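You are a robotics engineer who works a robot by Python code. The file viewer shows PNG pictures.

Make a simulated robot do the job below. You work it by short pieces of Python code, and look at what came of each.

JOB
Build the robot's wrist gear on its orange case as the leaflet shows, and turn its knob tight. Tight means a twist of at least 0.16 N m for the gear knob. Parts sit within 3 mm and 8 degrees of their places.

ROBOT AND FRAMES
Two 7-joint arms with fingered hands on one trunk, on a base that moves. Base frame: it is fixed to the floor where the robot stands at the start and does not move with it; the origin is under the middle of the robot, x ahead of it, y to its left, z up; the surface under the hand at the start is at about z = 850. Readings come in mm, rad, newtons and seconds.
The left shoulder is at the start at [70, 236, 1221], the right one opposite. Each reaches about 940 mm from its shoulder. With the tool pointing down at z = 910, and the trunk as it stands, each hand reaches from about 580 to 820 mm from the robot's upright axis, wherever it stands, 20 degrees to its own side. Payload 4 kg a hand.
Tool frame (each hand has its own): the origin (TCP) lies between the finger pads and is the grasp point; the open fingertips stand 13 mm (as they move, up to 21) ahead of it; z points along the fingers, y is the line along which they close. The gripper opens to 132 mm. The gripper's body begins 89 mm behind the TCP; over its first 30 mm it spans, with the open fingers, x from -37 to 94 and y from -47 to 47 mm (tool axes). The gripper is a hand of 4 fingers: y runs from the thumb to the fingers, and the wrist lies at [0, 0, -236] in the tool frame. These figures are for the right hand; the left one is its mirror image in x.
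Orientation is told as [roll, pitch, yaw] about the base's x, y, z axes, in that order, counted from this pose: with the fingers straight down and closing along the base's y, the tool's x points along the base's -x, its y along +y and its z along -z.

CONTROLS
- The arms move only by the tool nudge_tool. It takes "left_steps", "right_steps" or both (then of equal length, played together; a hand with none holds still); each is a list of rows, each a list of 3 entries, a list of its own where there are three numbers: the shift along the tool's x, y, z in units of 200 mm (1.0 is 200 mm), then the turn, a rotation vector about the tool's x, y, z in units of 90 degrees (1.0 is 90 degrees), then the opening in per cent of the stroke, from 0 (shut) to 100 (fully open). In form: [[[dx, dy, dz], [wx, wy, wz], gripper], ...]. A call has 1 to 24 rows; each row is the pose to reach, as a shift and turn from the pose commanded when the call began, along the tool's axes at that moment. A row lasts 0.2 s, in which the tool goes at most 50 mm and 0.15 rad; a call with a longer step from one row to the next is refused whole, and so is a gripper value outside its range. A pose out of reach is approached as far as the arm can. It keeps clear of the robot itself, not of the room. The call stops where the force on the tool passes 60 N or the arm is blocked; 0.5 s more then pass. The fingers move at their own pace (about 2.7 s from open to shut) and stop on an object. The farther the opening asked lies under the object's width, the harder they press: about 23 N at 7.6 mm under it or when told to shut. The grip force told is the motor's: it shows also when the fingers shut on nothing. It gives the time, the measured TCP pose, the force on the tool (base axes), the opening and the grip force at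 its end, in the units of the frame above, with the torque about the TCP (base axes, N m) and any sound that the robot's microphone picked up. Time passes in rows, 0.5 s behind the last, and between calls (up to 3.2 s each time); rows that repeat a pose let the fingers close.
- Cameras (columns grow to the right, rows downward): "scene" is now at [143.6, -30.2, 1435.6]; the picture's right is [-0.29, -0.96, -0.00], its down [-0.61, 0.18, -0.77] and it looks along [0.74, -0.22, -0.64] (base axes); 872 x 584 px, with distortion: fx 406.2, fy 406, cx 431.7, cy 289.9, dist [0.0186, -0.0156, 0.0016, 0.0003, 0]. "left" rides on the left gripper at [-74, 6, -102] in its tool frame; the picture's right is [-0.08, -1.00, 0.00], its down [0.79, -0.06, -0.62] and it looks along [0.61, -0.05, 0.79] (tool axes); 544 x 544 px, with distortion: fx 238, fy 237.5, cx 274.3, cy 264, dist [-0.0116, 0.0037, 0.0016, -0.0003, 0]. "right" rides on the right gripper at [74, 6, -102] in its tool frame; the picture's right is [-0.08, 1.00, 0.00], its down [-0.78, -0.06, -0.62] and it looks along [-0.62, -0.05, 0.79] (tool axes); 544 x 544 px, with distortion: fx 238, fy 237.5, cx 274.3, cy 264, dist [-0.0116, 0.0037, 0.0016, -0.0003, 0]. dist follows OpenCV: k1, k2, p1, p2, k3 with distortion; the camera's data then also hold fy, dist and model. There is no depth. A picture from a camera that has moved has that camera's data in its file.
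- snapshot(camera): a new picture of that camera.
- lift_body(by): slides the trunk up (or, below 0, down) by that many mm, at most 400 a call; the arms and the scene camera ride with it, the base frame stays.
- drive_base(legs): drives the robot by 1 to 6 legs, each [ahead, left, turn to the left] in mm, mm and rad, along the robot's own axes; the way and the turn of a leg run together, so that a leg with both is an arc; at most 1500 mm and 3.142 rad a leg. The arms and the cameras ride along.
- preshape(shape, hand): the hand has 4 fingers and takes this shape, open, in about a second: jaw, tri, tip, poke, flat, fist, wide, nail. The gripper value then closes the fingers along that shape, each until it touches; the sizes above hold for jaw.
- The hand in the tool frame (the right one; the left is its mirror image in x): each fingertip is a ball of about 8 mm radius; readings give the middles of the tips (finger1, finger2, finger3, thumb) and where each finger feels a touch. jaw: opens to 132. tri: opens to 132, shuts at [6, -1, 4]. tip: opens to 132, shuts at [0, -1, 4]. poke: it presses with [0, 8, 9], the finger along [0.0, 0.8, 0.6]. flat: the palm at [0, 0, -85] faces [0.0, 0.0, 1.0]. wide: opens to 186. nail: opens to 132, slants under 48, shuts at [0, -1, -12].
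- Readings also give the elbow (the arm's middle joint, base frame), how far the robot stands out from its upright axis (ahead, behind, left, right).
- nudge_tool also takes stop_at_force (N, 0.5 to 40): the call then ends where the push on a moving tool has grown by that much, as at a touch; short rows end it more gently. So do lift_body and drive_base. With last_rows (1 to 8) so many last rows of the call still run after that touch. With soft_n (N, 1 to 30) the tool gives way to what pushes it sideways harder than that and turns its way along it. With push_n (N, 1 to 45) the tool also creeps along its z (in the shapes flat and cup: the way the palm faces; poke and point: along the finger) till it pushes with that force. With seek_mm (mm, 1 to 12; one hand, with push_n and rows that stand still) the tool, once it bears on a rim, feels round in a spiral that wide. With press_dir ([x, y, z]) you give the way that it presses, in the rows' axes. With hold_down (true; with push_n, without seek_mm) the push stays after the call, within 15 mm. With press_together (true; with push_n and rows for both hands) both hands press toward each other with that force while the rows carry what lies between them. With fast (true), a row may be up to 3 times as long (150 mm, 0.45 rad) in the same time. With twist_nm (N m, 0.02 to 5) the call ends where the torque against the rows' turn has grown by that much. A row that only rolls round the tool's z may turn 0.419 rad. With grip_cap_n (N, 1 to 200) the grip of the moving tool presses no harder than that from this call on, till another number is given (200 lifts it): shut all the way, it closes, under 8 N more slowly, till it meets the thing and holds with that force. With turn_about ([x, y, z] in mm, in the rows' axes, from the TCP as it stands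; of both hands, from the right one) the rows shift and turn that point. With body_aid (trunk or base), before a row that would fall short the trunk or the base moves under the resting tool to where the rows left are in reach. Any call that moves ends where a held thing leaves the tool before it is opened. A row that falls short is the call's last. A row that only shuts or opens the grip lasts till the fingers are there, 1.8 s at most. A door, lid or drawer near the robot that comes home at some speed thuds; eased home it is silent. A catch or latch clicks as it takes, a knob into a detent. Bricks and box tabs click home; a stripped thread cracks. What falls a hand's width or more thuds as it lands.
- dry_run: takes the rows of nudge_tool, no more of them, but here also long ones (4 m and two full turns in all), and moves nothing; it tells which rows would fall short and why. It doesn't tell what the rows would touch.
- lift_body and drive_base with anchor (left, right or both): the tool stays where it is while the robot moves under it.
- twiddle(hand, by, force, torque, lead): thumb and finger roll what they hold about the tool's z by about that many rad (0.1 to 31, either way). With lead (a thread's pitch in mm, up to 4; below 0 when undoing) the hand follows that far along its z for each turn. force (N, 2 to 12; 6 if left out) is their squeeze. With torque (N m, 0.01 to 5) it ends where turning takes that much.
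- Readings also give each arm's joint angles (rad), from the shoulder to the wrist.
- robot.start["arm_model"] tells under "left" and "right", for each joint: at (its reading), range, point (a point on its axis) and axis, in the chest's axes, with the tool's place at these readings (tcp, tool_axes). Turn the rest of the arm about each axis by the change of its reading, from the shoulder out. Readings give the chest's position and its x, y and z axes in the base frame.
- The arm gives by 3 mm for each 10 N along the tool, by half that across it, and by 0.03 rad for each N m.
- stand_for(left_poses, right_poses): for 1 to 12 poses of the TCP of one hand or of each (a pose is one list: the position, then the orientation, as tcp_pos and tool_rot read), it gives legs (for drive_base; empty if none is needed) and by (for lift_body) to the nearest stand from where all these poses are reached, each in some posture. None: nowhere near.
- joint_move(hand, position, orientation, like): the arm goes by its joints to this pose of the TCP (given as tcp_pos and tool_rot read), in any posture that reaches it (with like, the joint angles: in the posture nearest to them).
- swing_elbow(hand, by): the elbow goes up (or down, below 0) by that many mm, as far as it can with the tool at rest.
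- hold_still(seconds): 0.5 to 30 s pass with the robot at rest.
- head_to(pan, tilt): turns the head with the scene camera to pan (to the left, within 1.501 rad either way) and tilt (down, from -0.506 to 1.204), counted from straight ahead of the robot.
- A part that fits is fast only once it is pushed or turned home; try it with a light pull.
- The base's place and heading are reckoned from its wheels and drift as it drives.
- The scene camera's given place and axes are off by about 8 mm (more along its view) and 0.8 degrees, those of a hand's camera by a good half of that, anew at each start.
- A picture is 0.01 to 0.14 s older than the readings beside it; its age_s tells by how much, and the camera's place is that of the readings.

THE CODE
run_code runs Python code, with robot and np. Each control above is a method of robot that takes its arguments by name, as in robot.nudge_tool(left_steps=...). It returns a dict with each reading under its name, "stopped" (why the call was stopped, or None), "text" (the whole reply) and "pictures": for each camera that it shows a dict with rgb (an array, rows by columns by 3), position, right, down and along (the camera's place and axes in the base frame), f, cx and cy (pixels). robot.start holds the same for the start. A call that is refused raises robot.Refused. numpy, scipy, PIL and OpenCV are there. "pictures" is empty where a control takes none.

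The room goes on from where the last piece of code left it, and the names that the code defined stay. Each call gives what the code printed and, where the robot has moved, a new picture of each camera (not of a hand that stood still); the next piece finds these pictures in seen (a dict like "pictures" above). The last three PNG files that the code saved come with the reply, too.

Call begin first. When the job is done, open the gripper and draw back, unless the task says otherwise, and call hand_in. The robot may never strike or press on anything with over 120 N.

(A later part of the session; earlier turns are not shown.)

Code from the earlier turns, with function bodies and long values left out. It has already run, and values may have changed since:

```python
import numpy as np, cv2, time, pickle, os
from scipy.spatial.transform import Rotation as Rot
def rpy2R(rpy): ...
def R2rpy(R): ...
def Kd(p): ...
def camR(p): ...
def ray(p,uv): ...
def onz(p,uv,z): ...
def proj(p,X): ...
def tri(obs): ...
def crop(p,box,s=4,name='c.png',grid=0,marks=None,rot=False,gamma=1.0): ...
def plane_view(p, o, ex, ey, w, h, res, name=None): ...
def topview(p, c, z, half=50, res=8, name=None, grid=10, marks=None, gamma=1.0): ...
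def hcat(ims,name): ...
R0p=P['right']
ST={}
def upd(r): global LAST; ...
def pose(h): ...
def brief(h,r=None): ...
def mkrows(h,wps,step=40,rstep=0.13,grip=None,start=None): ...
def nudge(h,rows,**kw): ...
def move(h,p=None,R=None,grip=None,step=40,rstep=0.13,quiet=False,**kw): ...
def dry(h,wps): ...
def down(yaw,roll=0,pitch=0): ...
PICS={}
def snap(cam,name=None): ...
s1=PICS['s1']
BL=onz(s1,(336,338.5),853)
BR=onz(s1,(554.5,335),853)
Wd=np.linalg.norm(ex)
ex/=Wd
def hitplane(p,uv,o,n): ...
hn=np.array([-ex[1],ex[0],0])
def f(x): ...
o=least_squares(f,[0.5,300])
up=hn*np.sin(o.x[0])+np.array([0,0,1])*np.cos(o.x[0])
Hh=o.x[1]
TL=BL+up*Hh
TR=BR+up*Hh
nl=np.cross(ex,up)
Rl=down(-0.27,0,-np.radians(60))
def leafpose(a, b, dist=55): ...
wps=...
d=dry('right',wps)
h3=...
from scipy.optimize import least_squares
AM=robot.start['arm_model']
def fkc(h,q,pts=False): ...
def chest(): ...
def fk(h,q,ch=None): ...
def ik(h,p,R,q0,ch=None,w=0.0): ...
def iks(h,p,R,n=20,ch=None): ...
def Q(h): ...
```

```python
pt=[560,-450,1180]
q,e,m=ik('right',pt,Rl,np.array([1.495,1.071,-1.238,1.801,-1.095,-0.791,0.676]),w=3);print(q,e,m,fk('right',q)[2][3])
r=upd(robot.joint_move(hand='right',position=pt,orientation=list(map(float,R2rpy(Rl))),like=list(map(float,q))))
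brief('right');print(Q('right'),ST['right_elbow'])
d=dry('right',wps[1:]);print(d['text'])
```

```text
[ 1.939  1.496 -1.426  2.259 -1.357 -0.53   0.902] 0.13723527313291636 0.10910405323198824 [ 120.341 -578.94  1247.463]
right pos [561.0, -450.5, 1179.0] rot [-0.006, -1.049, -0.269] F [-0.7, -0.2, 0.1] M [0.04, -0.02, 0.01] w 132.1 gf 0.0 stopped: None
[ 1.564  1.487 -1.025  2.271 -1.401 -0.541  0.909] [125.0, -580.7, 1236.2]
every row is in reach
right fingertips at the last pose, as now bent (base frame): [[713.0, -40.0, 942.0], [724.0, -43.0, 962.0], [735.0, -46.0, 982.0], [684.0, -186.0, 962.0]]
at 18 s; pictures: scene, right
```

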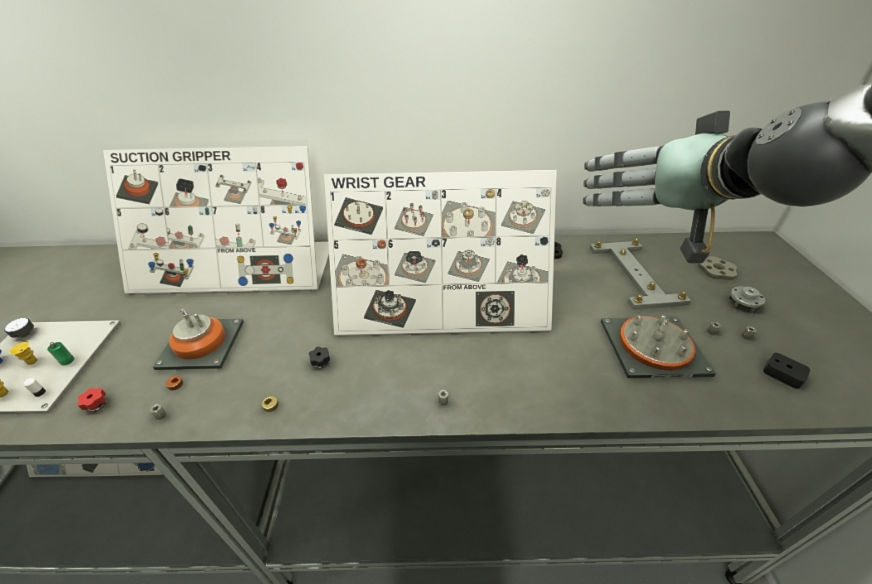

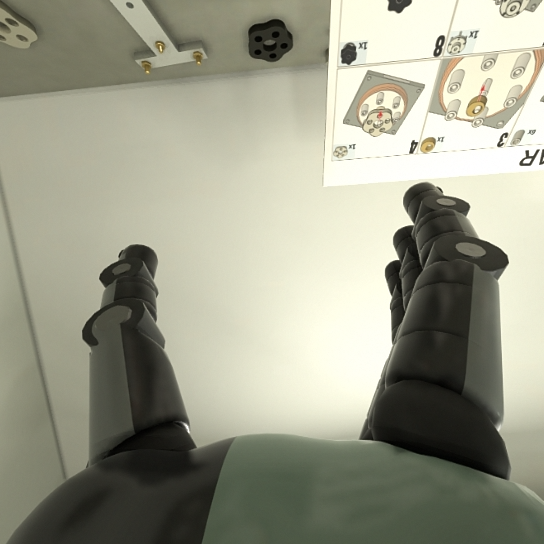

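```python
p=snap('right','r1');print(proj(p,TR))
print(tri([(s1,(559.8,173.7)),(p,(324,186))]))
move('right',wps[1][0]+nl*40,Rl)
p=snap('right','r2');print(proj(p,TR))
```

```text
[306.478 193.268]
(array([ 745.093, -446.405, 1123.904]), [array([-2.9,  4.7]), array([-3.4,  7.3])])
right pos [690.1, -380.4, 1137.6] rot [0.007, -1.04, -0.272] F [0.3, -1.2, 0.0] M [0.01, 0.03, -0.05] w 132.1 gf 0.0 stopped: None
[207.798 230.034]
at 19 s; pictures: scene, right
```

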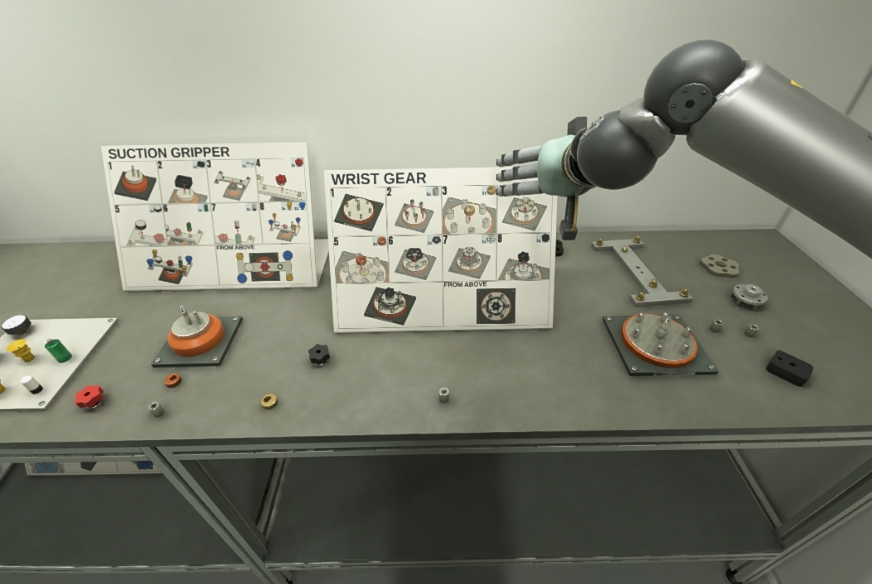

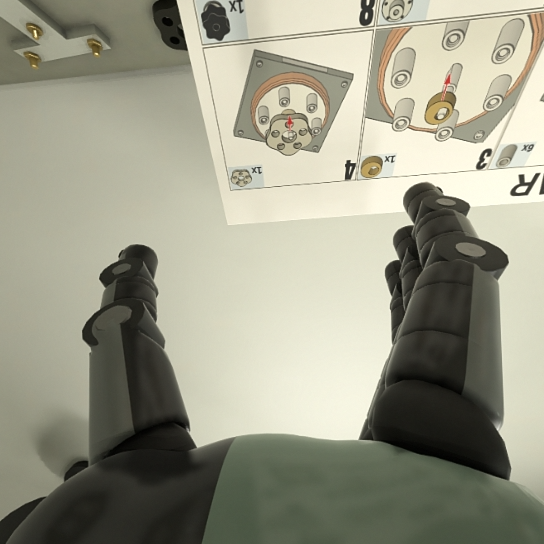

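```python
r1,r2=PICS['r1'],PICS['r2']
print(tri([(r1,(324,186)),(r2,(228,225))]))
A=tri([(r1,(380,119)),(r2,(290,126))]);B=tri([(r1,(478,104)),(r2,(441,109))]);C=tri([(r1,(348,54)),(r2,(214,22))])
for X in (A,B,C): print(X,(X[0]-BL)@nl,(X[0]-BL)@ex,(X[0]-BL)@up)
```

```text
(array([ 761.974, -443.266, 1114.512]), [array([0.4, 1.2]), array([-0.7, -1.7])])
(array([ 747.226, -378.687, 1050.983]), [array([-0.1,  0.4]), array([-0. , -0.6])]) 3.157868970300113 352.3639085861195 228.49476711252518
(array([ 784.546, -274.813, 1042.533]), [array([-0.8,  2.6]), array([ 0.9, -4. ])]) -8.206454943019683 242.2937472316938 225.42288116845182
(array([ 709.443, -411.095, 1001.171]), [array([-0.5,  1.5]), array([ 0. , -2.7])]) 1.532255930757583 393.6920430274809 171.50012128740698
at 19 s; pictures: none, as the robot has not moved
```

```python
def leafshot(a,b,name,dist=45):
    r=move('right',leafpose(a-20,b,dist),Rl,step=30,quiet=True)
    if r['stopped']: print('STOP',r['stopped'])
    p=snap('right',name)
    X=BL+ex*(a-20)+up*b
    im=plane_view(p,X-ex*65+up*55,ex,-up,130,110,7)
    return im
ims=[leafshot(a,228,'lf%d'%i) for i,a in zip((4,3,2,1),(370,267,165,62))]
hcat(ims[::-1][:2],'a.png');hcat(ims[::-1][2:],'b.png')
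brief('right')
```

```text
right pos [816.7, -74.0, 1110.1] rot [-0.006, -1.046, -0.263] F [0.1, -0.1, 0.3] M [-0.02, -0.03, 0.0] w 132.1 gf 0.1 stopped: None
at 25 s; pictures: scene, right, a.png, b.png
```

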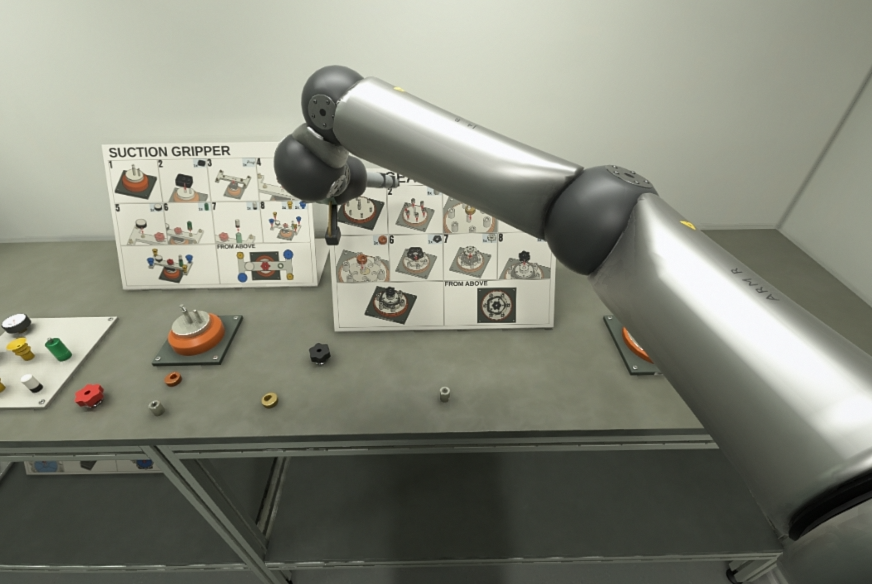

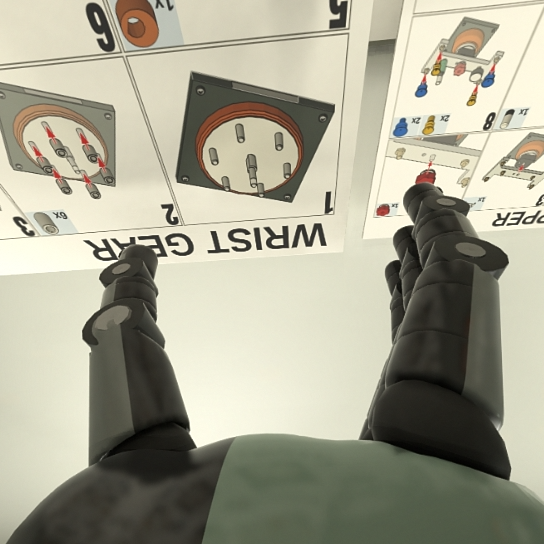

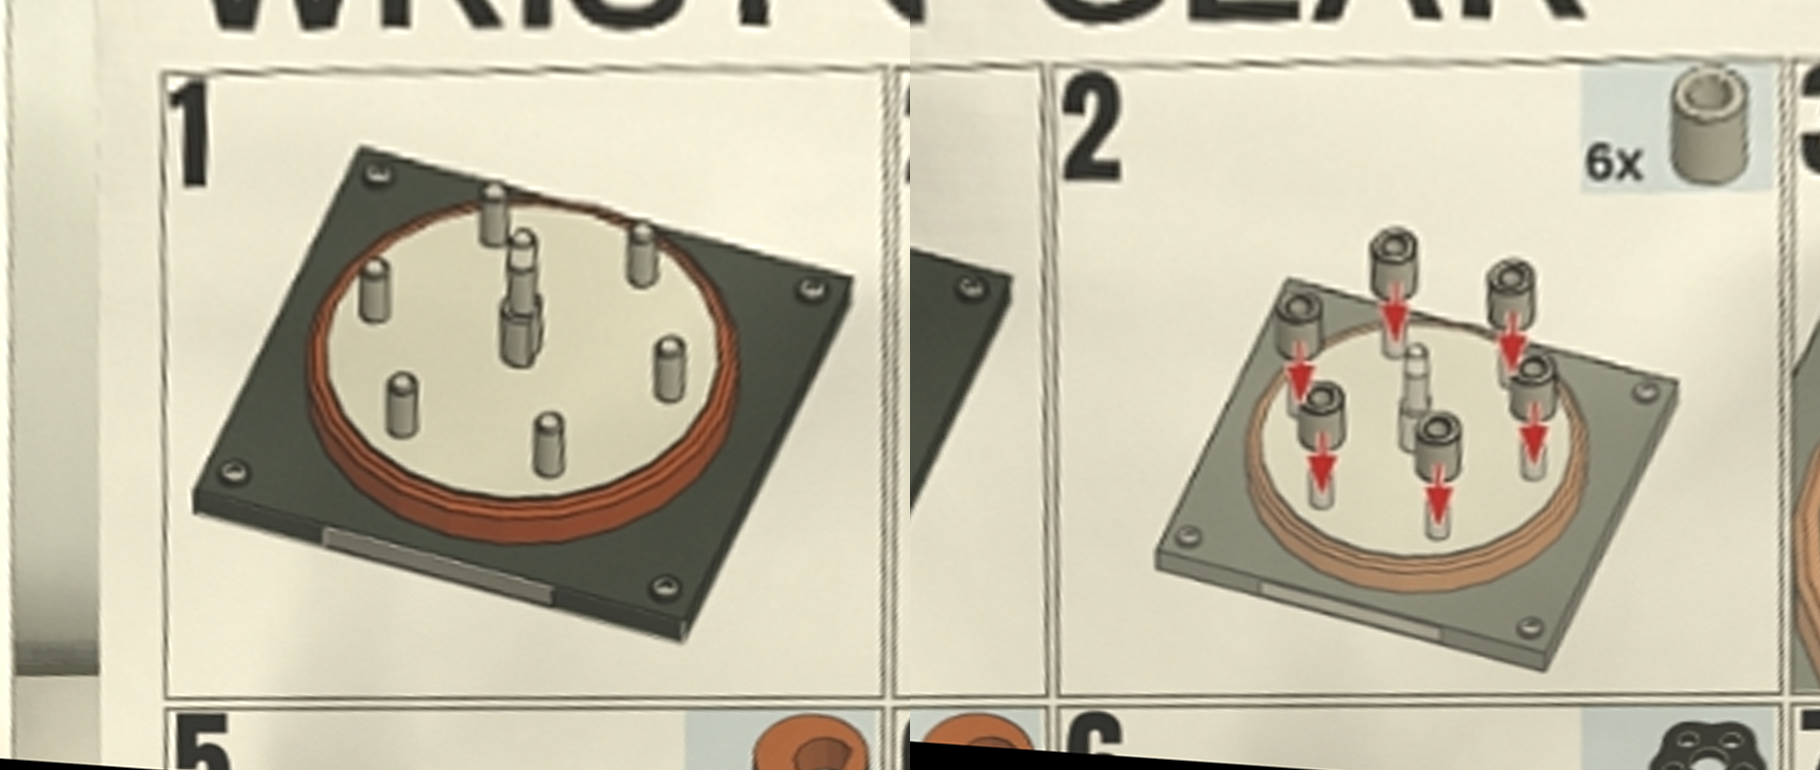

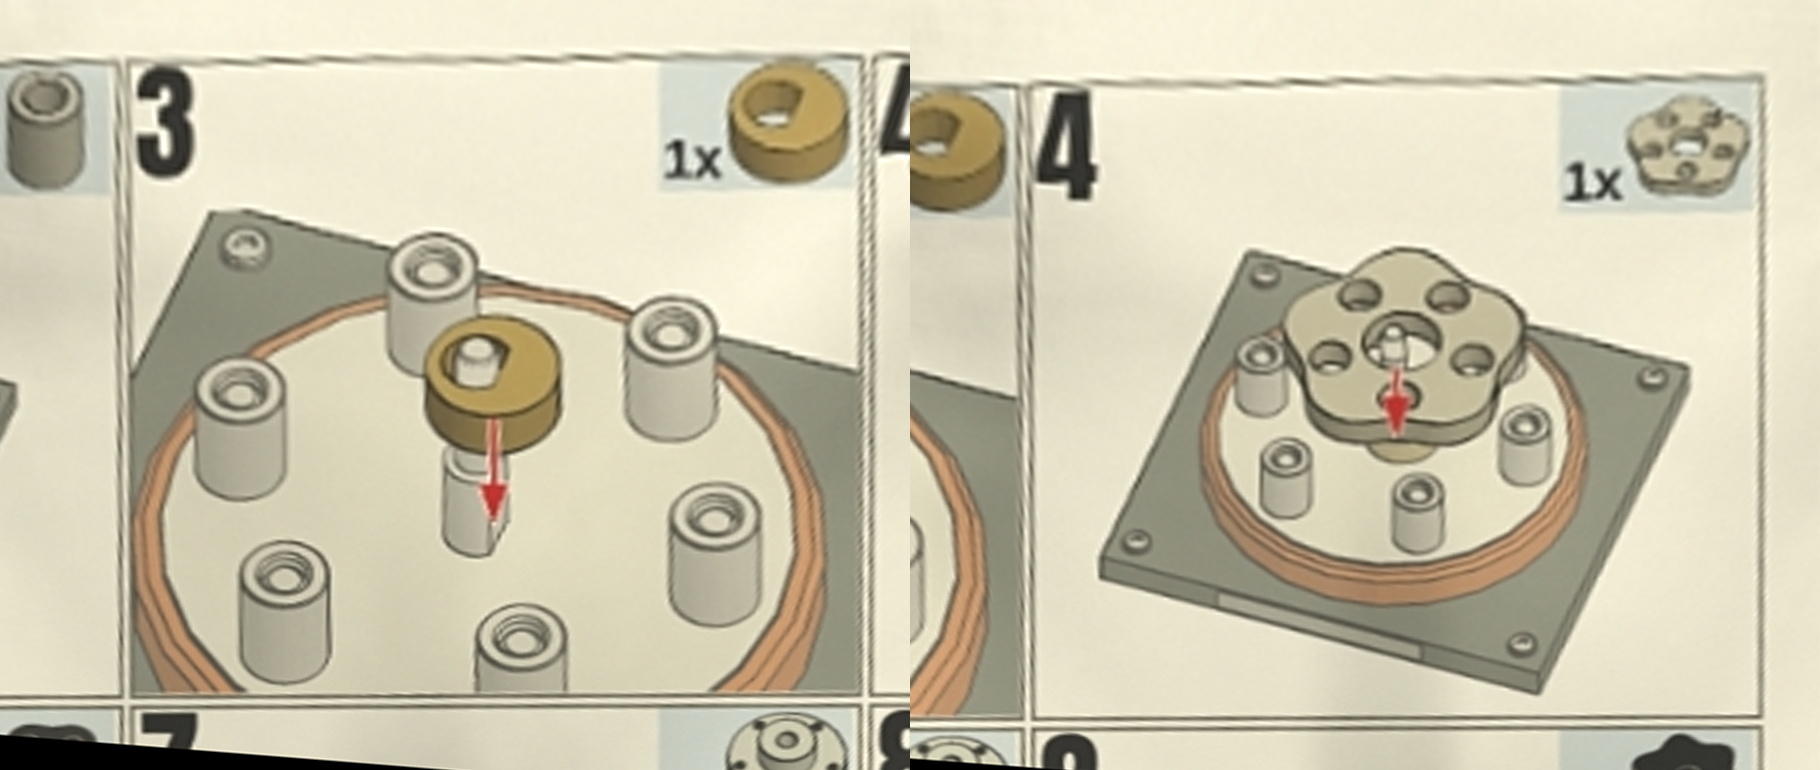

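```python
ims=[leafshot(a,138,'lf%d'%i) for i,a in zip((5,6,7,8),(62,165,267,370))]
hcat(ims[:2],'a.png');hcat(ims[2:],'b.png')
brief('right');print(ST['right_elbow'])
```

```text
right pos [689.8, -359.4, 1032.3] rot [-0.001, -1.053, -0.268] F [0.0, 1.0, -0.7] M [-0.01, 0.0, 0.0] w 132.1 gf 0.1 stopped: None
[248.4, -533.0, 1181.5]
at 31 s; pictures: scene, right, a.png, b.png
```

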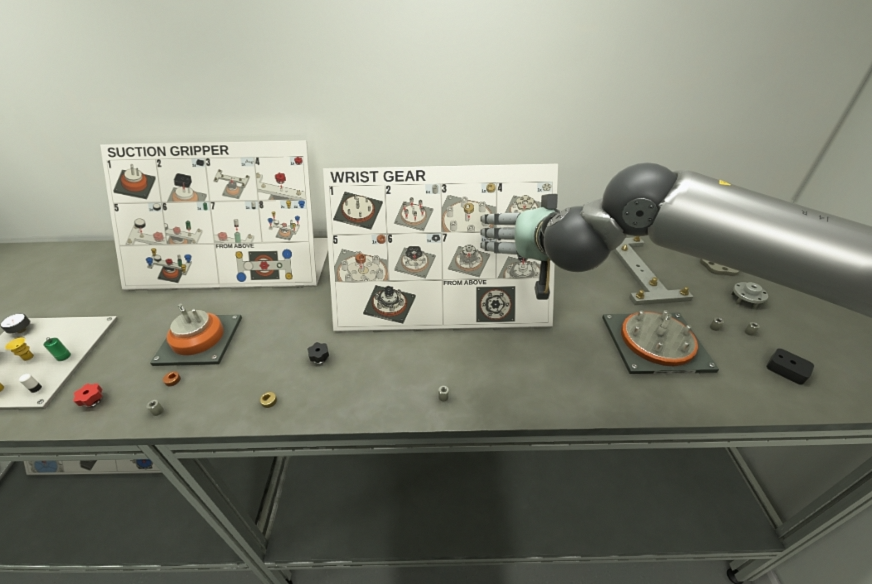

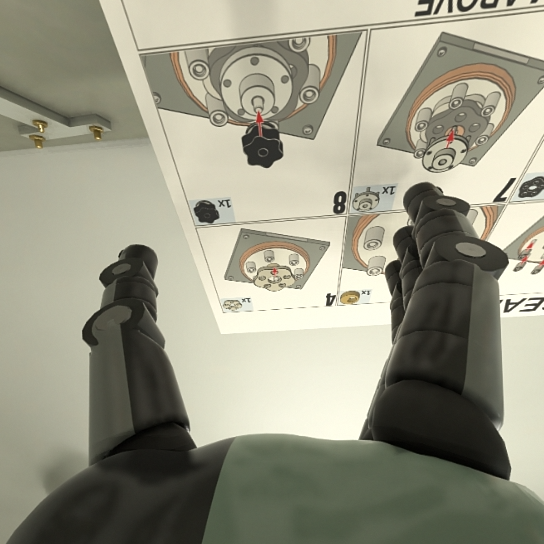

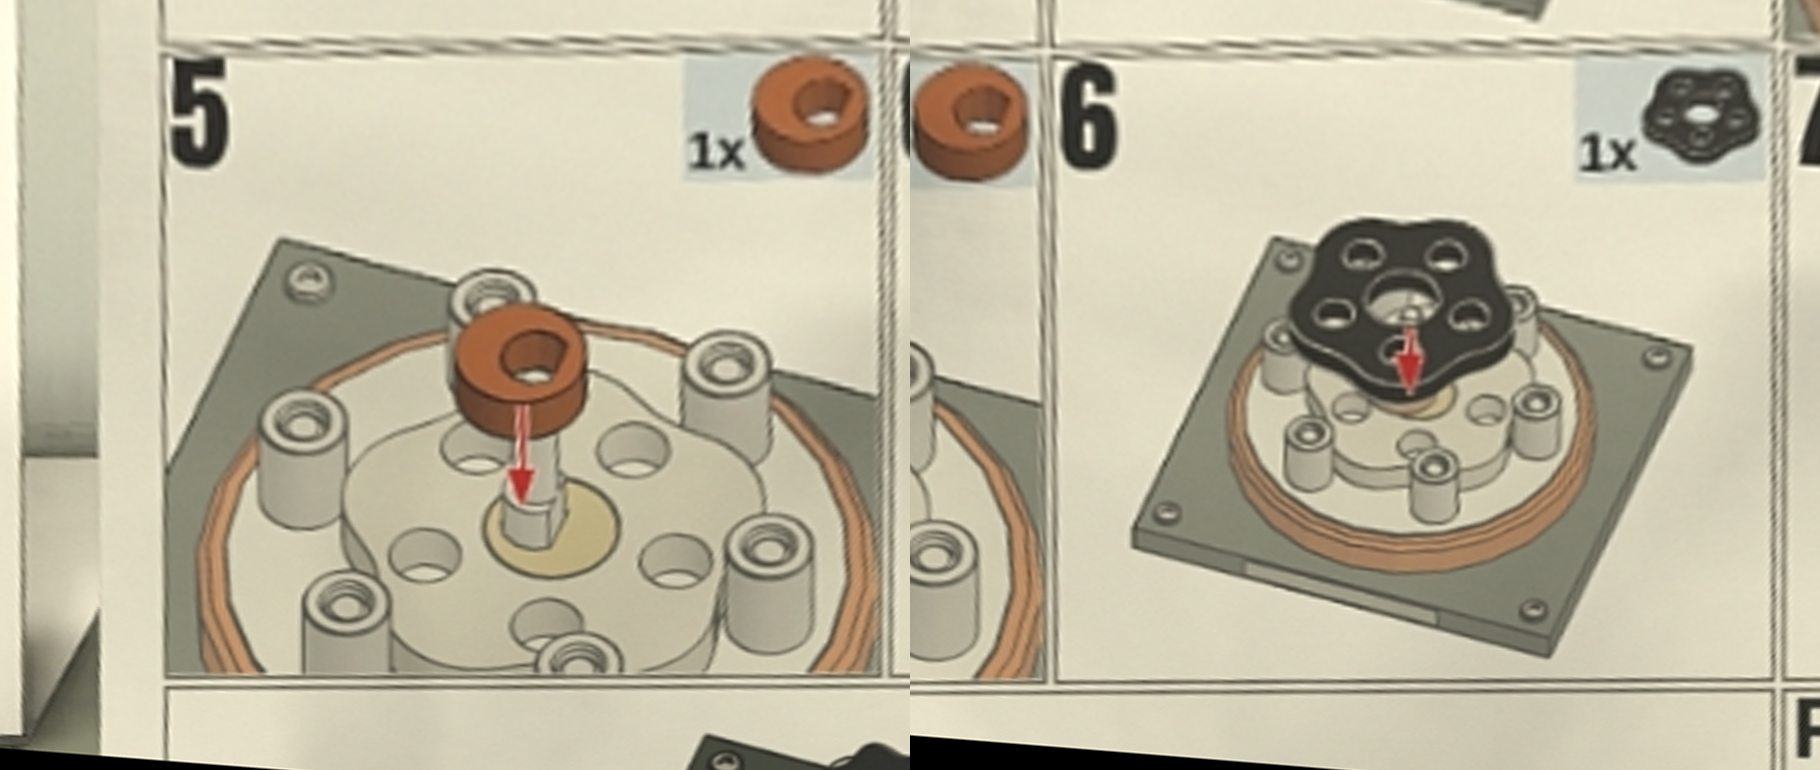

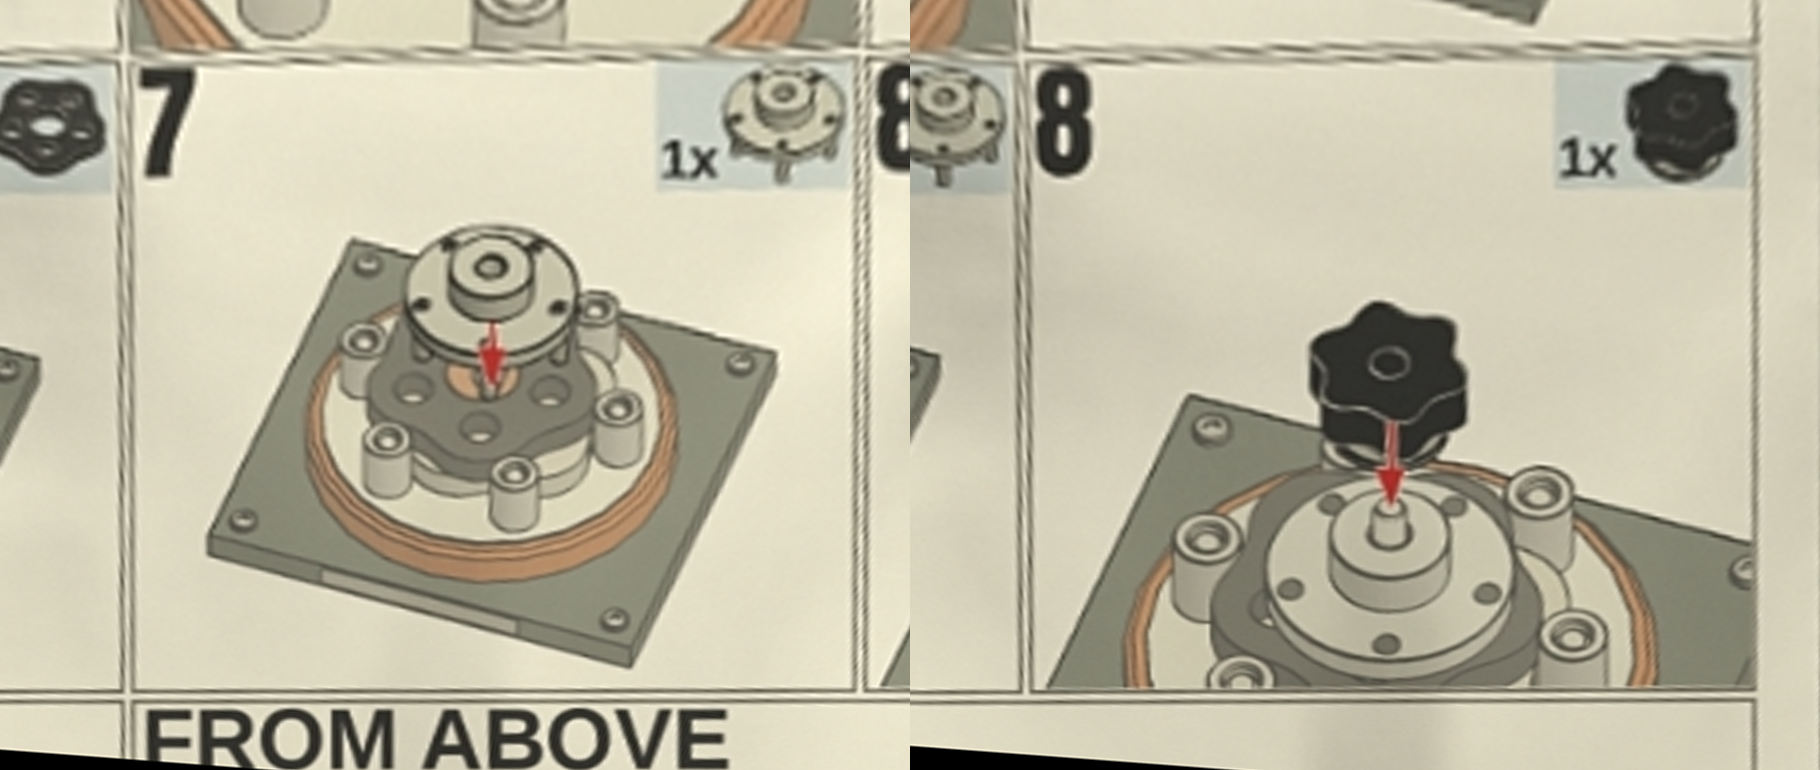

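```python
ims=[leafshot(a,52,'lf%d'%i) for i,a in zip((10,9),(320,112))]
hcat(ims[::-1],'a.png')
brief('right');print(ST['right_elbow'])
move('right',[600,-350,1130],Rl)
```

```text
right pos [717.5, -100.3, 958.1] rot [-0.001, -1.048, -0.267] F [0.3, 0.4, 0.7] M [0.05, -0.02, 0.03] w 132.1 gf 0.1 stopped: None
[373.1, -334.7, 1070.3]
right pos [598.1, -350.0, 1131.5] rot [-0.001, -1.045, -0.27] F [0.1, -0.1, 0.4] M [0.03, 0.0, -0.01] w 132.1 gf 0.0 stopped: None
at 37 s; pictures: scene, right, a.png
```

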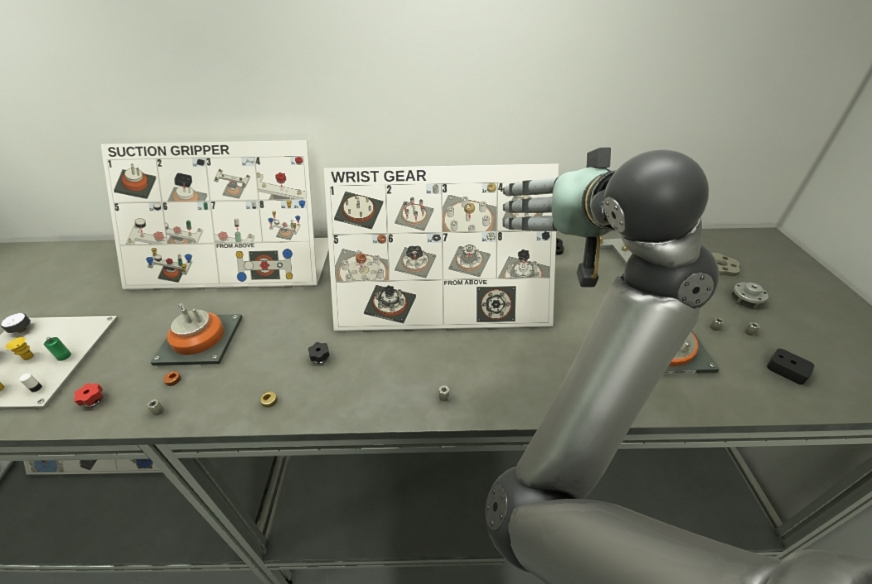

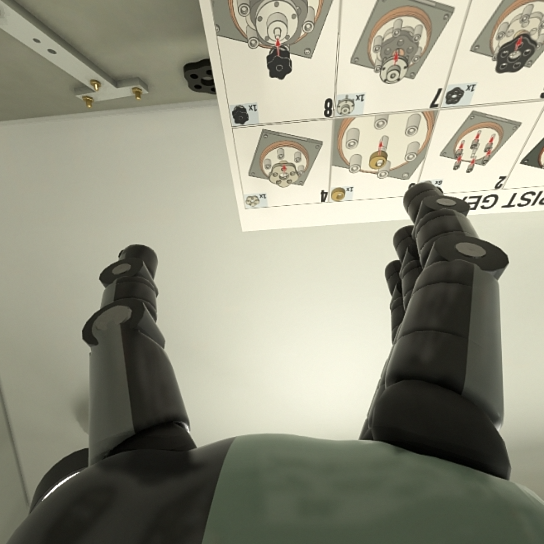

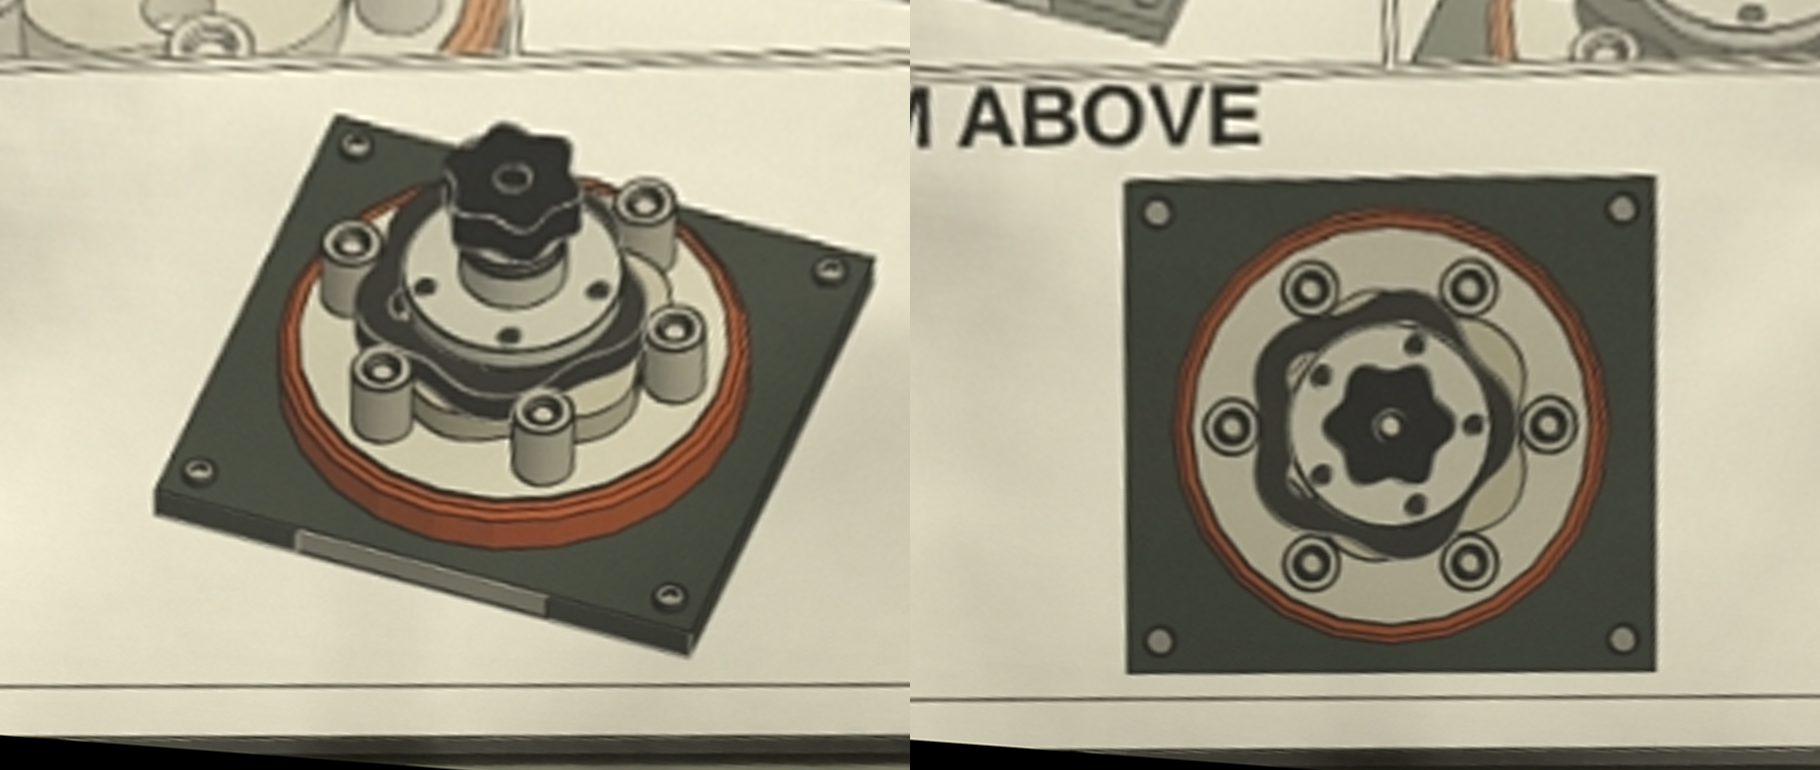

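```python
print(Q('right'),ST['right_elbow'])
q0=np.array([0.8,1.5,-0.7,1.4,-1.0,0.3,0.3])
for dz in (-340,-240,-140,-440):
  print('dz',dz)
  for x in (400,500,600,700):
    s=''
    for y in (-100,-250,-400,-550):
        best=None
        for qq in (q0,np.array([-0.1,2.2,0.14,1.7,-1.4,0.66,0.26]),np.array([2.0,0.8,-2,1.4,-1.0,0.6,1.0])):
            q,e,m=ik('right',[x,y,dz],down(0),qq,ch=(np.zeros(3),np.eye(3)),w=4)
            if e<2 and (best is None or m>best[1]): best=(q,m)
        s+=' | %s'%('%.2f %s'%(best[1],np.round(best[0][:6],1)) if best else 'none')
    print(x,s)
```

```text
[ 0.618 -0.216  0.508  2.32  -0.834 -1.808 -1.169] [289.8, -177.2, 949.6]
dz -340
400  | 0.35 [ 1.9  0.4 -2.1  2.2 -1.1  0.1] | 0.24 [ 1.9  0.9 -2.1  2.2 -1.2  0. ] | 0.38 [-0.6  2.1  0.2  2.1 -0.9  0.1] | 0.53 [-0.4  2.  -0.1  1.8 -0.9  0.3]
500  | 0.36 [ 1.9  0.4 -2.1  1.8 -1.1  0.2] | 0.28 [ 1.9  0.8 -2.1  1.9 -1.2  0.1] | 0.26 [-0.9  2.3  0.4  1.8 -0.9  0.3] | 0.30 [-0.9  2.2  0.2  1.5 -0.8  0.5]
600  | 0.33 [ 1.8  0.2 -2.1  1.4 -1.1  0.3] | 0.30 [ 1.8  0.6 -2.1  1.4 -1.2  0.3] | 0.24 [ 1.8  0.8 -2.2  1.3 -1.2  0.3] | 0.20 [ 1.7  0.8 -2.2  0.8 -1.3  0.4]
700  | 0.13 [ 1.7 -0.1 -2.4  0.6 -1.1  0.8] | 0.28 [ 1.7  0.2 -2.3  0.7 -1.2  0.6] | 0.01 [ 1.7  0.3 -2.6  0.5 -1.1  0.9] | none
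dz -240
400  | 0.29 [ 2.2  0.5 -2.   2.2 -1.1  0.3] | 0.20 [-0.7  2.4  0.7  2.3 -1.   0.3] | 0.34 [-0.3  2.2  0.2  2.2 -1.   0.4] | 0.39 [-0.2  2.2 -0.2  1.8 -1.   0.5]
500  | 0.35 [ 2.1  0.4 -2.1  1.9 -1.1  0.4] | 0.24 [ 2.2  0.7 -2.2  1.9 -1.2  0.4] | 0.24 [-0.7  2.3  0.4  1.8 -1.   0.5] | 0.29 [-0.6  2.3  0.1  1.5 -1.   0.6]
600  | 0.32 [ 2.1  0.2 -2.2  1.4 -1.1  0.6] | 0.26 [ 2.1  0.5 -2.3  1.5 -1.2  0.5] | 0.18 [ 2.1  0.7 -2.3  1.3 -1.3  0.5] | 0.11 [ 2.   0.7 -2.4  0.8 -1.4  0.6]
700  | 0.05 [ 1.9 -0.1 -2.5  0.7 -1.1  0.9] | 0.12 [ 1.9  0.2 -2.4  0.8 -1.2  0.8] | none | none
dz -140
400  | 0.32 [ 2.4  0.5 -2.   2.2 -1.1  0.6] | 0.17 [-0.4  2.4  0.7  2.3 -1.1  0.6] | 0.25 [-0.1  2.3  0.2  2.1 -1.1  0.6] | 0.24 [-0.1  2.3 -0.2  1.8 -1.1  0.7]
500  | 0.32 [ 2.4  0.3 -2.1  1.8 -1.1  0.7] | 0.20 [ 2.5  0.7 -2.3  1.9 -1.3  0.6] | 0.15 [-0.5  2.4  0.4  1.8 -1.1  0.7] | 0.16 [-0.5  2.4  0.1  1.4 -1.1  0.8]
600  | 0.29 [ 2.3  0.2 -2.3  1.4 -1.2  0.8] | 0.19 [ 2.3  0.4 -2.4  1.4 -1.2  0.7] | 0.05 [ 2.3  0.6 -2.5  1.2 -1.3  0.7] | none
700  | none | none | none | none
dz -440
400  | 0.36 [ 1.6  0.4 -2.1  2.  -1.1 -0.2] | 0.30 [ 1.6  0.9 -2.   2.1 -1.2 -0.2] | 0.25 [ 1.4  1.3 -1.8  2.  -1.2 -0.2] | 0.30 [-0.8  2.   0.   1.7 -0.7  0.2]
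500  | 0.36 [ 1.6  0.4 -2.   1.7 -1.1 -0. ] | 0.33 [ 1.6  0.8 -2.   1.7 -1.1 -0.1] | 0.29 [ 1.5  1.  -1.9  1.6 -1.2 -0. ] | 0.28 [ 1.5  1.1 -1.9  1.2 -1.2  0.1]
600  | 0.34 [ 1.6  0.2 -2.   1.2 -1.1  0.2] | 0.33 [ 1.6  0.5 -2.   1.3 -1.1  0.1] | 0.31 [ 1.5  0.7 -2.   1.1 -1.2  0.2] | 0.31 [ 1.5  0.7 -2.1  0.6 -1.2  0.4]
700  | 0.00 [ 1.5 -0.2 -2.6  0.4 -0.9  0.8] | 0.21 [ 1.5  0.1 -2.4  0.5 -1.   0.6] | none | none
at 37 s; pictures: none, as the robot has not moved
```

```python
h4=r'''
AL=-0.281
NU=np.array([np.cos(AL),np.sin(AL),0]);NV=np.array([-np.sin(AL),np.cos(AL),0])
def uv2b(u,v,z): return NU*u+NV*v+np.array([0,0,z])
def b2uv(p): p=np.array(p);return np.array([p@NU,p@NV,p[2]])
def jpath(h,qa,qb,n=8):
    for t in np.linspace(0,1,n+1):
        p,R,P=fk(h,qa+(qb-qa)*t);print(round(t,2),'tcp uv',b2uv(p).round(),'elbow',b2uv(P[3]).round(),'wrist',b2uv(P[5]).round())
def jmove(h,p,R,q):
    r=upd(robot.joint_move(hand=h,position=list(map(float,p)),orientation=list(map(float,R2rpy(R))),like=list(map(float,q))))
    brief(h);print(Q(h),ST[h+'_elbow']);return r
'''
open('h4.py','w').write(h4);exec(h4)
pt=[480,-420,1120]
q,e,m=ik('right',pt,down(AL),np.array([2.0,0.8,-2.1,1.9,-1.2,0.4,1.5]),w=3);print(q,e,m)
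jpath('right',Q('right'),q)
```

```text
[ 2.703  0.875 -2.566  1.731 -1.466  0.61   0.829] 4.896907199406508 2.220446049250313e-16
0.0 tcp uv [ 668. -170. 1136.] elbow [328. -87. 954.] wrist [ 463. -172. 1253.]
0.12 tcp uv [ 659.   -6. 1358.] elbow [ 401. -103. 1020.] wrist [ 434.  -78. 1353.]
0.25 tcp uv [ 552.  162. 1454.] elbow [ 450. -125. 1100.] wrist [ 383.    8. 1395.]
0.38 tcp uv [ 467.  278. 1403.] elbow [ 476. -156. 1183.] wrist [ 355.   71. 1385.]
0.5 tcp uv [ 476.  298. 1279.] elbow [ 477. -195. 1264.] wrist [ 375.   97. 1352.]
0.62 tcp uv [ 554.  208. 1176.] elbow [ 458. -244. 1334.] wrist [ 436.   72. 1329.]
0.75 tcp uv [ 624.   44. 1129.] elbow [ 422. -299. 1386.] wrist [ 509.   -5. 1330.]
0.88 tcp uv [ 631. -134. 1121.] elbow [ 374. -358. 1416.] wrist [ 562. -126. 1346.]
1.0 tcp uv [ 579. -267. 1118.] elbow [ 322. -415. 1420.] wrist [ 575. -269. 1354.]
at 37 s; pictures: none, as the robot has not moved
```

```python
h5=r'''
def ik_el(h,p,R,q0,el,ch=None,we=0.05):
    c,C=chest() if ch is None else ch
    pc=C.T@(np.array(p)-c);Rc=C.T@R;ec=C.T@(np.array(el)-c);rg=np.array(AM[h]['range'])
    def f(q):
        a,B,P=fkc(h,q,True);return np.r_[a-pc,200*Rot.from_matrix(B.T@Rc).as_rotvec(),we*(P[3]-ec),0.2*(q-q0)]
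    o=least_squares(f,np.clip(q0,rg[:,0]+.04,rg[:,1]-.04),bounds=(rg[:,0]+.03,rg[:,1]-.03),max_nfev=80)
    return o.x,np.linalg.norm(o.fun[:6])
'''
open('h5.py','w').write(h5);exec(h5)
q=Q('right');path=[]
for pt,R,el in [([590,-360,1140],Rl,[260,-330,960]),([580,-380,1140],Rl,[220,-480,1050]),([570,-400,1140],Rl,[180,-560,1200]),([550,-410,1120],down(AL,0,-0.6),[200,-550,1330]),([520,-420,1080],down(AL),[260,-450,1430])]:
    qn,e=ik_el('right',pt,R,q,el);print(qn,e);jpath('right',q,qn,2);q=qn;path.append((pt,R,qn))
```

```text
[ 0.459  0.286  0.072  2.338  0.224 -1.791 -1.557] 0.12234124718764139
0.0 tcp uv [ 668. -170. 1136.] elbow [328. -87. 954.] wrist [ 463. -172. 1253.]
0.5 tcp uv [ 670. -182. 1153.] elbow [ 334. -169.  935.] wrist [ 463. -182. 1267.]
1.0 tcp uv [ 667. -182. 1140.] elbow [ 328. -253.  933.] wrist [ 462. -185. 1258.]
[ 0.62   0.869 -0.462  2.317  1.312 -1.891 -1.933] 0.008932180170716432
0.0 tcp uv [ 667. -182. 1140.] elbow [ 328. -253.  933.] wrist [ 462. -185. 1258.]
0.5 tcp uv [ 666. -179. 1156.] elbow [ 354. -333.  981.] wrist [ 460. -185. 1271.]
1.0 tcp uv [ 663. -204. 1140.] elbow [ 356. -407. 1043.] wrist [ 458. -207. 1258.]
[ 0.61   0.934 -0.453  2.322  1.436 -1.926 -2.027] 1.4863734942547673
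0.0 tcp uv [ 663. -204. 1140.] elbow [ 356. -407. 1043.] wrist [ 458. -207. 1258.]
0.5 tcp uv [ 660. -215. 1140.] elbow [ 353. -416. 1049.] wrist [ 456. -217. 1259.]
1.0 tcp uv [ 658. -226. 1140.] elbow [ 349. -425. 1056.] wrist [ 454. -227. 1259.]
[ 0.498  0.198  0.288  2.265  0.109 -1.977 -1.695] 51.30689463938338
0.0 tcp uv [ 658. -226. 1140.] elbow [ 349. -425. 1056.] wrist [ 454. -227. 1259.]
0.5 tcp uv [ 664. -214. 1156.] elbow [ 358. -332.  984.] wrist [ 468. -216. 1286.]
1.0 tcp uv [ 657. -241. 1100.] elbow [ 334. -227.  934.] wrist [ 484. -235. 1261.]
[ 0.405  0.169  0.353  2.171  0.014 -1.977 -1.687] 145.46317187538764
0.0 tcp uv [ 657. -241. 1100.] elbow [ 334. -227.  934.] wrist [ 484. -235. 1261.]
0.5 tcp uv [ 657. -252. 1060.] elbow [ 320. -227.  925.] wrist [ 500. -241. 1236.]
1.0 tcp uv [ 653. -264. 1018.] elbow [ 306. -227.  916.] wrist [ 514. -247. 1209.]
at 37 s; pictures: none, as the robot has not moved
```

```python
pt=[500,-380,1060]
qg,e,m=ik('right',pt,down(AL),np.array([2.3,0.8,-2.2,1.9,-1.2,0.4,1.0]),w=3);print(qg,e,m)
qa=Q('right');N=6;rg=np.array(AM['right']['range'])
def cost(x):
    qs=np.vstack([qa,x.reshape(-1,7),qg]);r=[(np.diff(qs,axis=0)*30).ravel()]
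    for q in qs[1:-1]:
        p,R,P=fk('right',q);u=b2uv(p)
        r.append([max(0,u[0]-650)*1,max(0,1120-p[2])*1,(u[1]+250)*0.15,max(0,p[2]-1300)*0.2,max(0,960-P[3][2]),max(0,480-u[0])*0.5])
    return np.concatenate(r)
x0=np.array([qa+(qg-qa)*t for t in np.linspace(0,1,N+1)[1:-1]]).ravel()
o=least_squares(cost,x0,bounds=(np.tile(rg[:,0]+.08,N-1),np.tile(rg[:,1]-.08,N-1)),max_nfev=40)
qs=np.vstack([qa,o.x.reshape(-1,7),qg]);print(qs)
for a,b in zip(qs[:-1],qs[1:]): jpath('right',a,b,2)
```

```text
[ 2.505  0.879 -2.441  1.78  -1.383  0.515  0.98 ] 0.04970114599912911 0.0827877206723946
[[ 0.618 -0.216  0.508  2.32  -0.834 -1.808 -1.169]
 [ 0.702  0.501  0.182  2.412 -1.083 -1.671 -0.811]
 [ 0.95   1.13  -0.302  2.433 -1.316 -1.355 -0.453]
 [ 1.416  1.412 -0.79   2.429 -1.386 -0.889 -0.095]
 [ 1.808  1.428 -1.36   2.234 -1.386 -0.399  0.264]
 [ 2.273  1.27  -1.85   1.957 -1.386  0.034  0.622]
 [ 2.505  0.879 -2.441  1.78  -1.383  0.515  0.98 ]]
0.0 tcp uv [ 668. -170. 1136.] elbow [328. -87. 954.] wrist [ 463. -172. 1253.]
0.5 tcp uv [ 668. -216. 1239.] elbow [ 373. -198.  965.] wrist [ 441. -171. 1290.]
1.0 tcp uv [ 651. -231. 1311.] elbow [ 390. -310. 1007.] wrist [ 423. -168. 1299.]
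0.0 tcp uv [ 651. -231. 1311.] elbow [ 390. -310. 1007.] wrist [ 423. -168. 1299.]
0.5 tcp uv [ 647. -193. 1347.] elbow [ 391. -392. 1079.] wrist [ 419. -161. 1297.]
1.0 tcp uv [ 653. -208. 1324.] elbow [ 357. -463. 1151.] wrist [ 421. -187. 1281.]
0.0 tcp uv [ 653. -208. 1324.] elbow [ 357. -463. 1151.] wrist [ 421. -187. 1281.]
0.5 tcp uv [ 655. -202. 1305.] elbow [ 338. -486. 1198.] wrist [ 419. -203. 1291.]
1.0 tcp uv [ 651. -232. 1268.] elbow [ 302. -509. 1228.] wrist [ 417. -233. 1297.]
0.0 tcp uv [ 651. -232. 1268.] elbow [ 302. -509. 1228.] wrist [ 417. -233. 1297.]
0.5 tcp uv [ 661. -232. 1192.] elbow [ 302. -509. 1236.] wrist [ 445. -243. 1288.]
1.0 tcp uv [ 651. -238. 1123.] elbow [ 299. -510. 1243.] wrist [ 472. -259. 1276.]
0.0 tcp uv [ 651. -238. 1123.] elbow [ 299. -510. 1243.] wrist [ 472. -259. 1276.]
0.5 tcp uv [ 652. -221. 1113.] elbow [ 316. -497. 1266.] wrist [ 506. -258. 1294.]
1.0 tcp uv [ 651. -217. 1119.] elbow [ 324. -485. 1297.] wrist [ 535. -265. 1320.]
0.0 tcp uv [ 651. -217. 1119.] elbow [ 324. -485. 1297.] wrist [ 535. -265. 1320.]
0.5 tcp uv [ 617. -202. 1073.] elbow [ 349. -446. 1344.] wrist [ 564. -232. 1302.]
1.0 tcp uv [ 586. -226. 1060.] elbow [ 356. -404. 1395.] wrist [ 586. -226. 1296.]
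at 37 s; pictures: none, as the robot has not moved
```

```python
for q in qs[1:]:
    p,R,P=fk('right',q)
    try:
        r=jmove('right',p,R,q)
    except robot.Refused as e:
        print('refused',e);break
    if r['stopped']:break
```

```text
right pos [561.5, -403.5, 1312.2] rot [-1.676, -1.005, 1.103] F [-0.4, 0.2, 0.3] M [-0.01, 0.01, 0.02] w 132.1 gf 0.1 stopped: None
[ 0.703  0.503  0.175  2.423 -1.052 -1.682 -0.836] [289.9, -409.6, 1006.9]
right pos [569.0, -381.0, 1324.2] rot [-1.768, -0.422, 1.283] F [0.3, -0.4, -0.1] M [0.01, -0.04, 0.0] w 132.1 gf 0.1 stopped: None
[-0.298  2.368  0.539  2.438 -1.454 -1.183  0.824] [172.7, -465.0, 1454.6]
right pos [561.9, -403.5, 1270.0] rot [-1.434, -0.479, 1.231] F [0.3, -0.3, -0.2] M [0.0, -0.02, -0.01] w 132.1 gf 0.0 stopped: None
[ 0.164  2.1    0.141  2.452 -0.813 -0.813  0.051] [71.5, -536.3, 1398.9]
right pos [559.0, -409.3, 1122.1] rot [-0.603, -0.66, 0.682] F [-0.3, 0.0, 0.4] M [0.02, -0.01, -0.01] w 132.1 gf 0.0 stopped: None
[ 1.618  1.419 -1.143  2.244 -1.429 -0.408  0.269] [149.0, -574.8, 1236.6]
right pos [564.5, -386.7, 1120.8] rot [0.023, -0.561, 0.071] F [-0.5, 0.0, 0.3] M [-0.01, -0.02, 0.03] w 132.1 gf 0.0 stopped: None
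[ 2.34   1.271 -1.925  1.979 -1.365  0.042  0.637] [170.4, -559.2, 1305.5]
right pos [499.8, -380.0, 1063.0] rot [0.006, 0.002, -0.28] F [0.5, 0.0, -0.8] M [0.01, -0.01, 0.0] w 132.1 gf 0.1 stopped: None
[ 2.534  0.873 -2.468  1.799 -1.365  0.529  0.995] [227.9, -490.5, 1400.1]
at 54 s; pictures: scene, right
```

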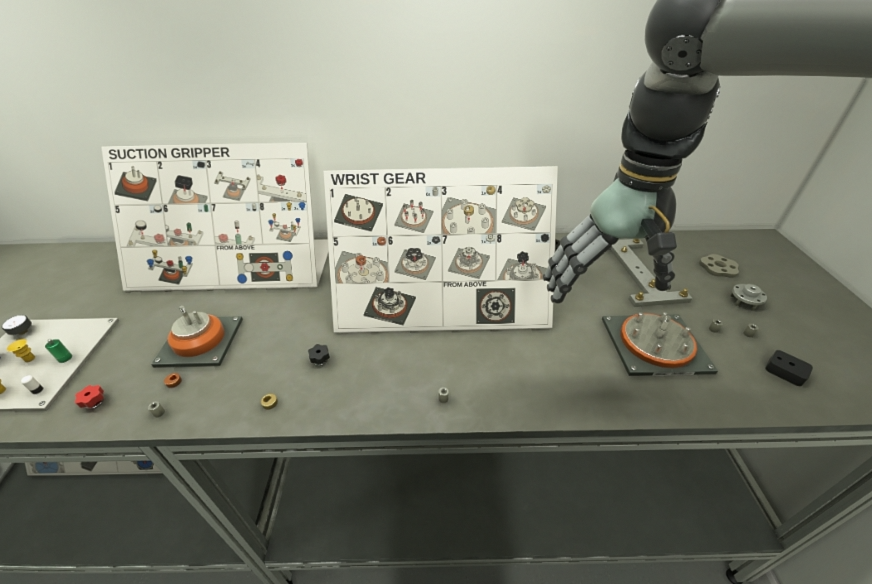

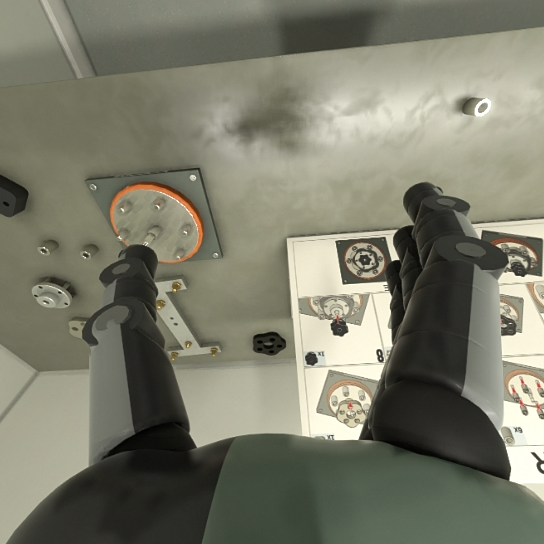

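```python
move('right',[480,-280,1060],down(0))
r=upd(robot.drive_base(legs=[[0,0,AL],[110,-170,0]]))
print(r['text'])
upd(robot.head_to(pan=-0.3,tilt=0.75))
```

```text
right pos [479.0, -281.6, 1060.1] rot [-0.005, -0.001, -0.004] F [0.1, -0.3, 0.7] M [0.0, 0.03, 0.03] w 132.1 gf 0.1 stopped: None
clock: 58.8
left_tcp_pos: [562.5, 4.3, 1200.2]
left_tool_rot: [-0.001, 0.0, -0.278]
left_contact_force: [-0.4, 1.1, 0.2]
left_moment: [0.0, 0.01, 0.01]
left_width: 131.7
left_gripper_force: 0.0
left_shape: jaw
left_fingertips: [[-23.3, 74.0, 4.8], [0.4, 73.3, 5.0], [22.7, 73.6, 5.2], [0.3, -76.3, 3.9]]
left_joint angles: [2.95, 0.703, -2.557, 1.92, -1.443, 0.874, -2.377]
left_elbow: [326.1, 190.0, 1483.9]
right_tcp_pos: [444.7, -599.2, 1059.9]
right_tool_rot: [-0.003, 0.003, -0.28]
right_contact_force: [-0.6, 0.4, -0.1]
right_moment: [0.0, 0.0, 0.01]
right_width: 132.1
right_gripper_force: 0.0
right_shape: jaw
right_fingertips: [[23.0, 74.6, 5.5], [0.2, 73.5, 5.1], [-23.6, 74.1, 4.7], [0.0, -75.1, 4.4]]
right_joint angles: [2.487, 0.764, -2.327, 1.986, -1.281, 0.539, 1.058]
right_elbow: [175.7, -706.2, 1417.5]
trunk travel left (down, up): [-699.0, 241.0]
robot x, y, heading: [60.3, -197.0, -0.282]
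stands out: [533.0, 288.0, 531.0, 543.0]
chest position: [63.8, -198.2, 1220.0]
chest axes: [[0.9615, -0.2748, -0.0032], [0.2748, 0.9615, 0.0004], [0.003, -0.0012, 1.0]]
head pan, tilt: [-0.3, 0.7]
at 60 s; pictures: scene, right, left
```

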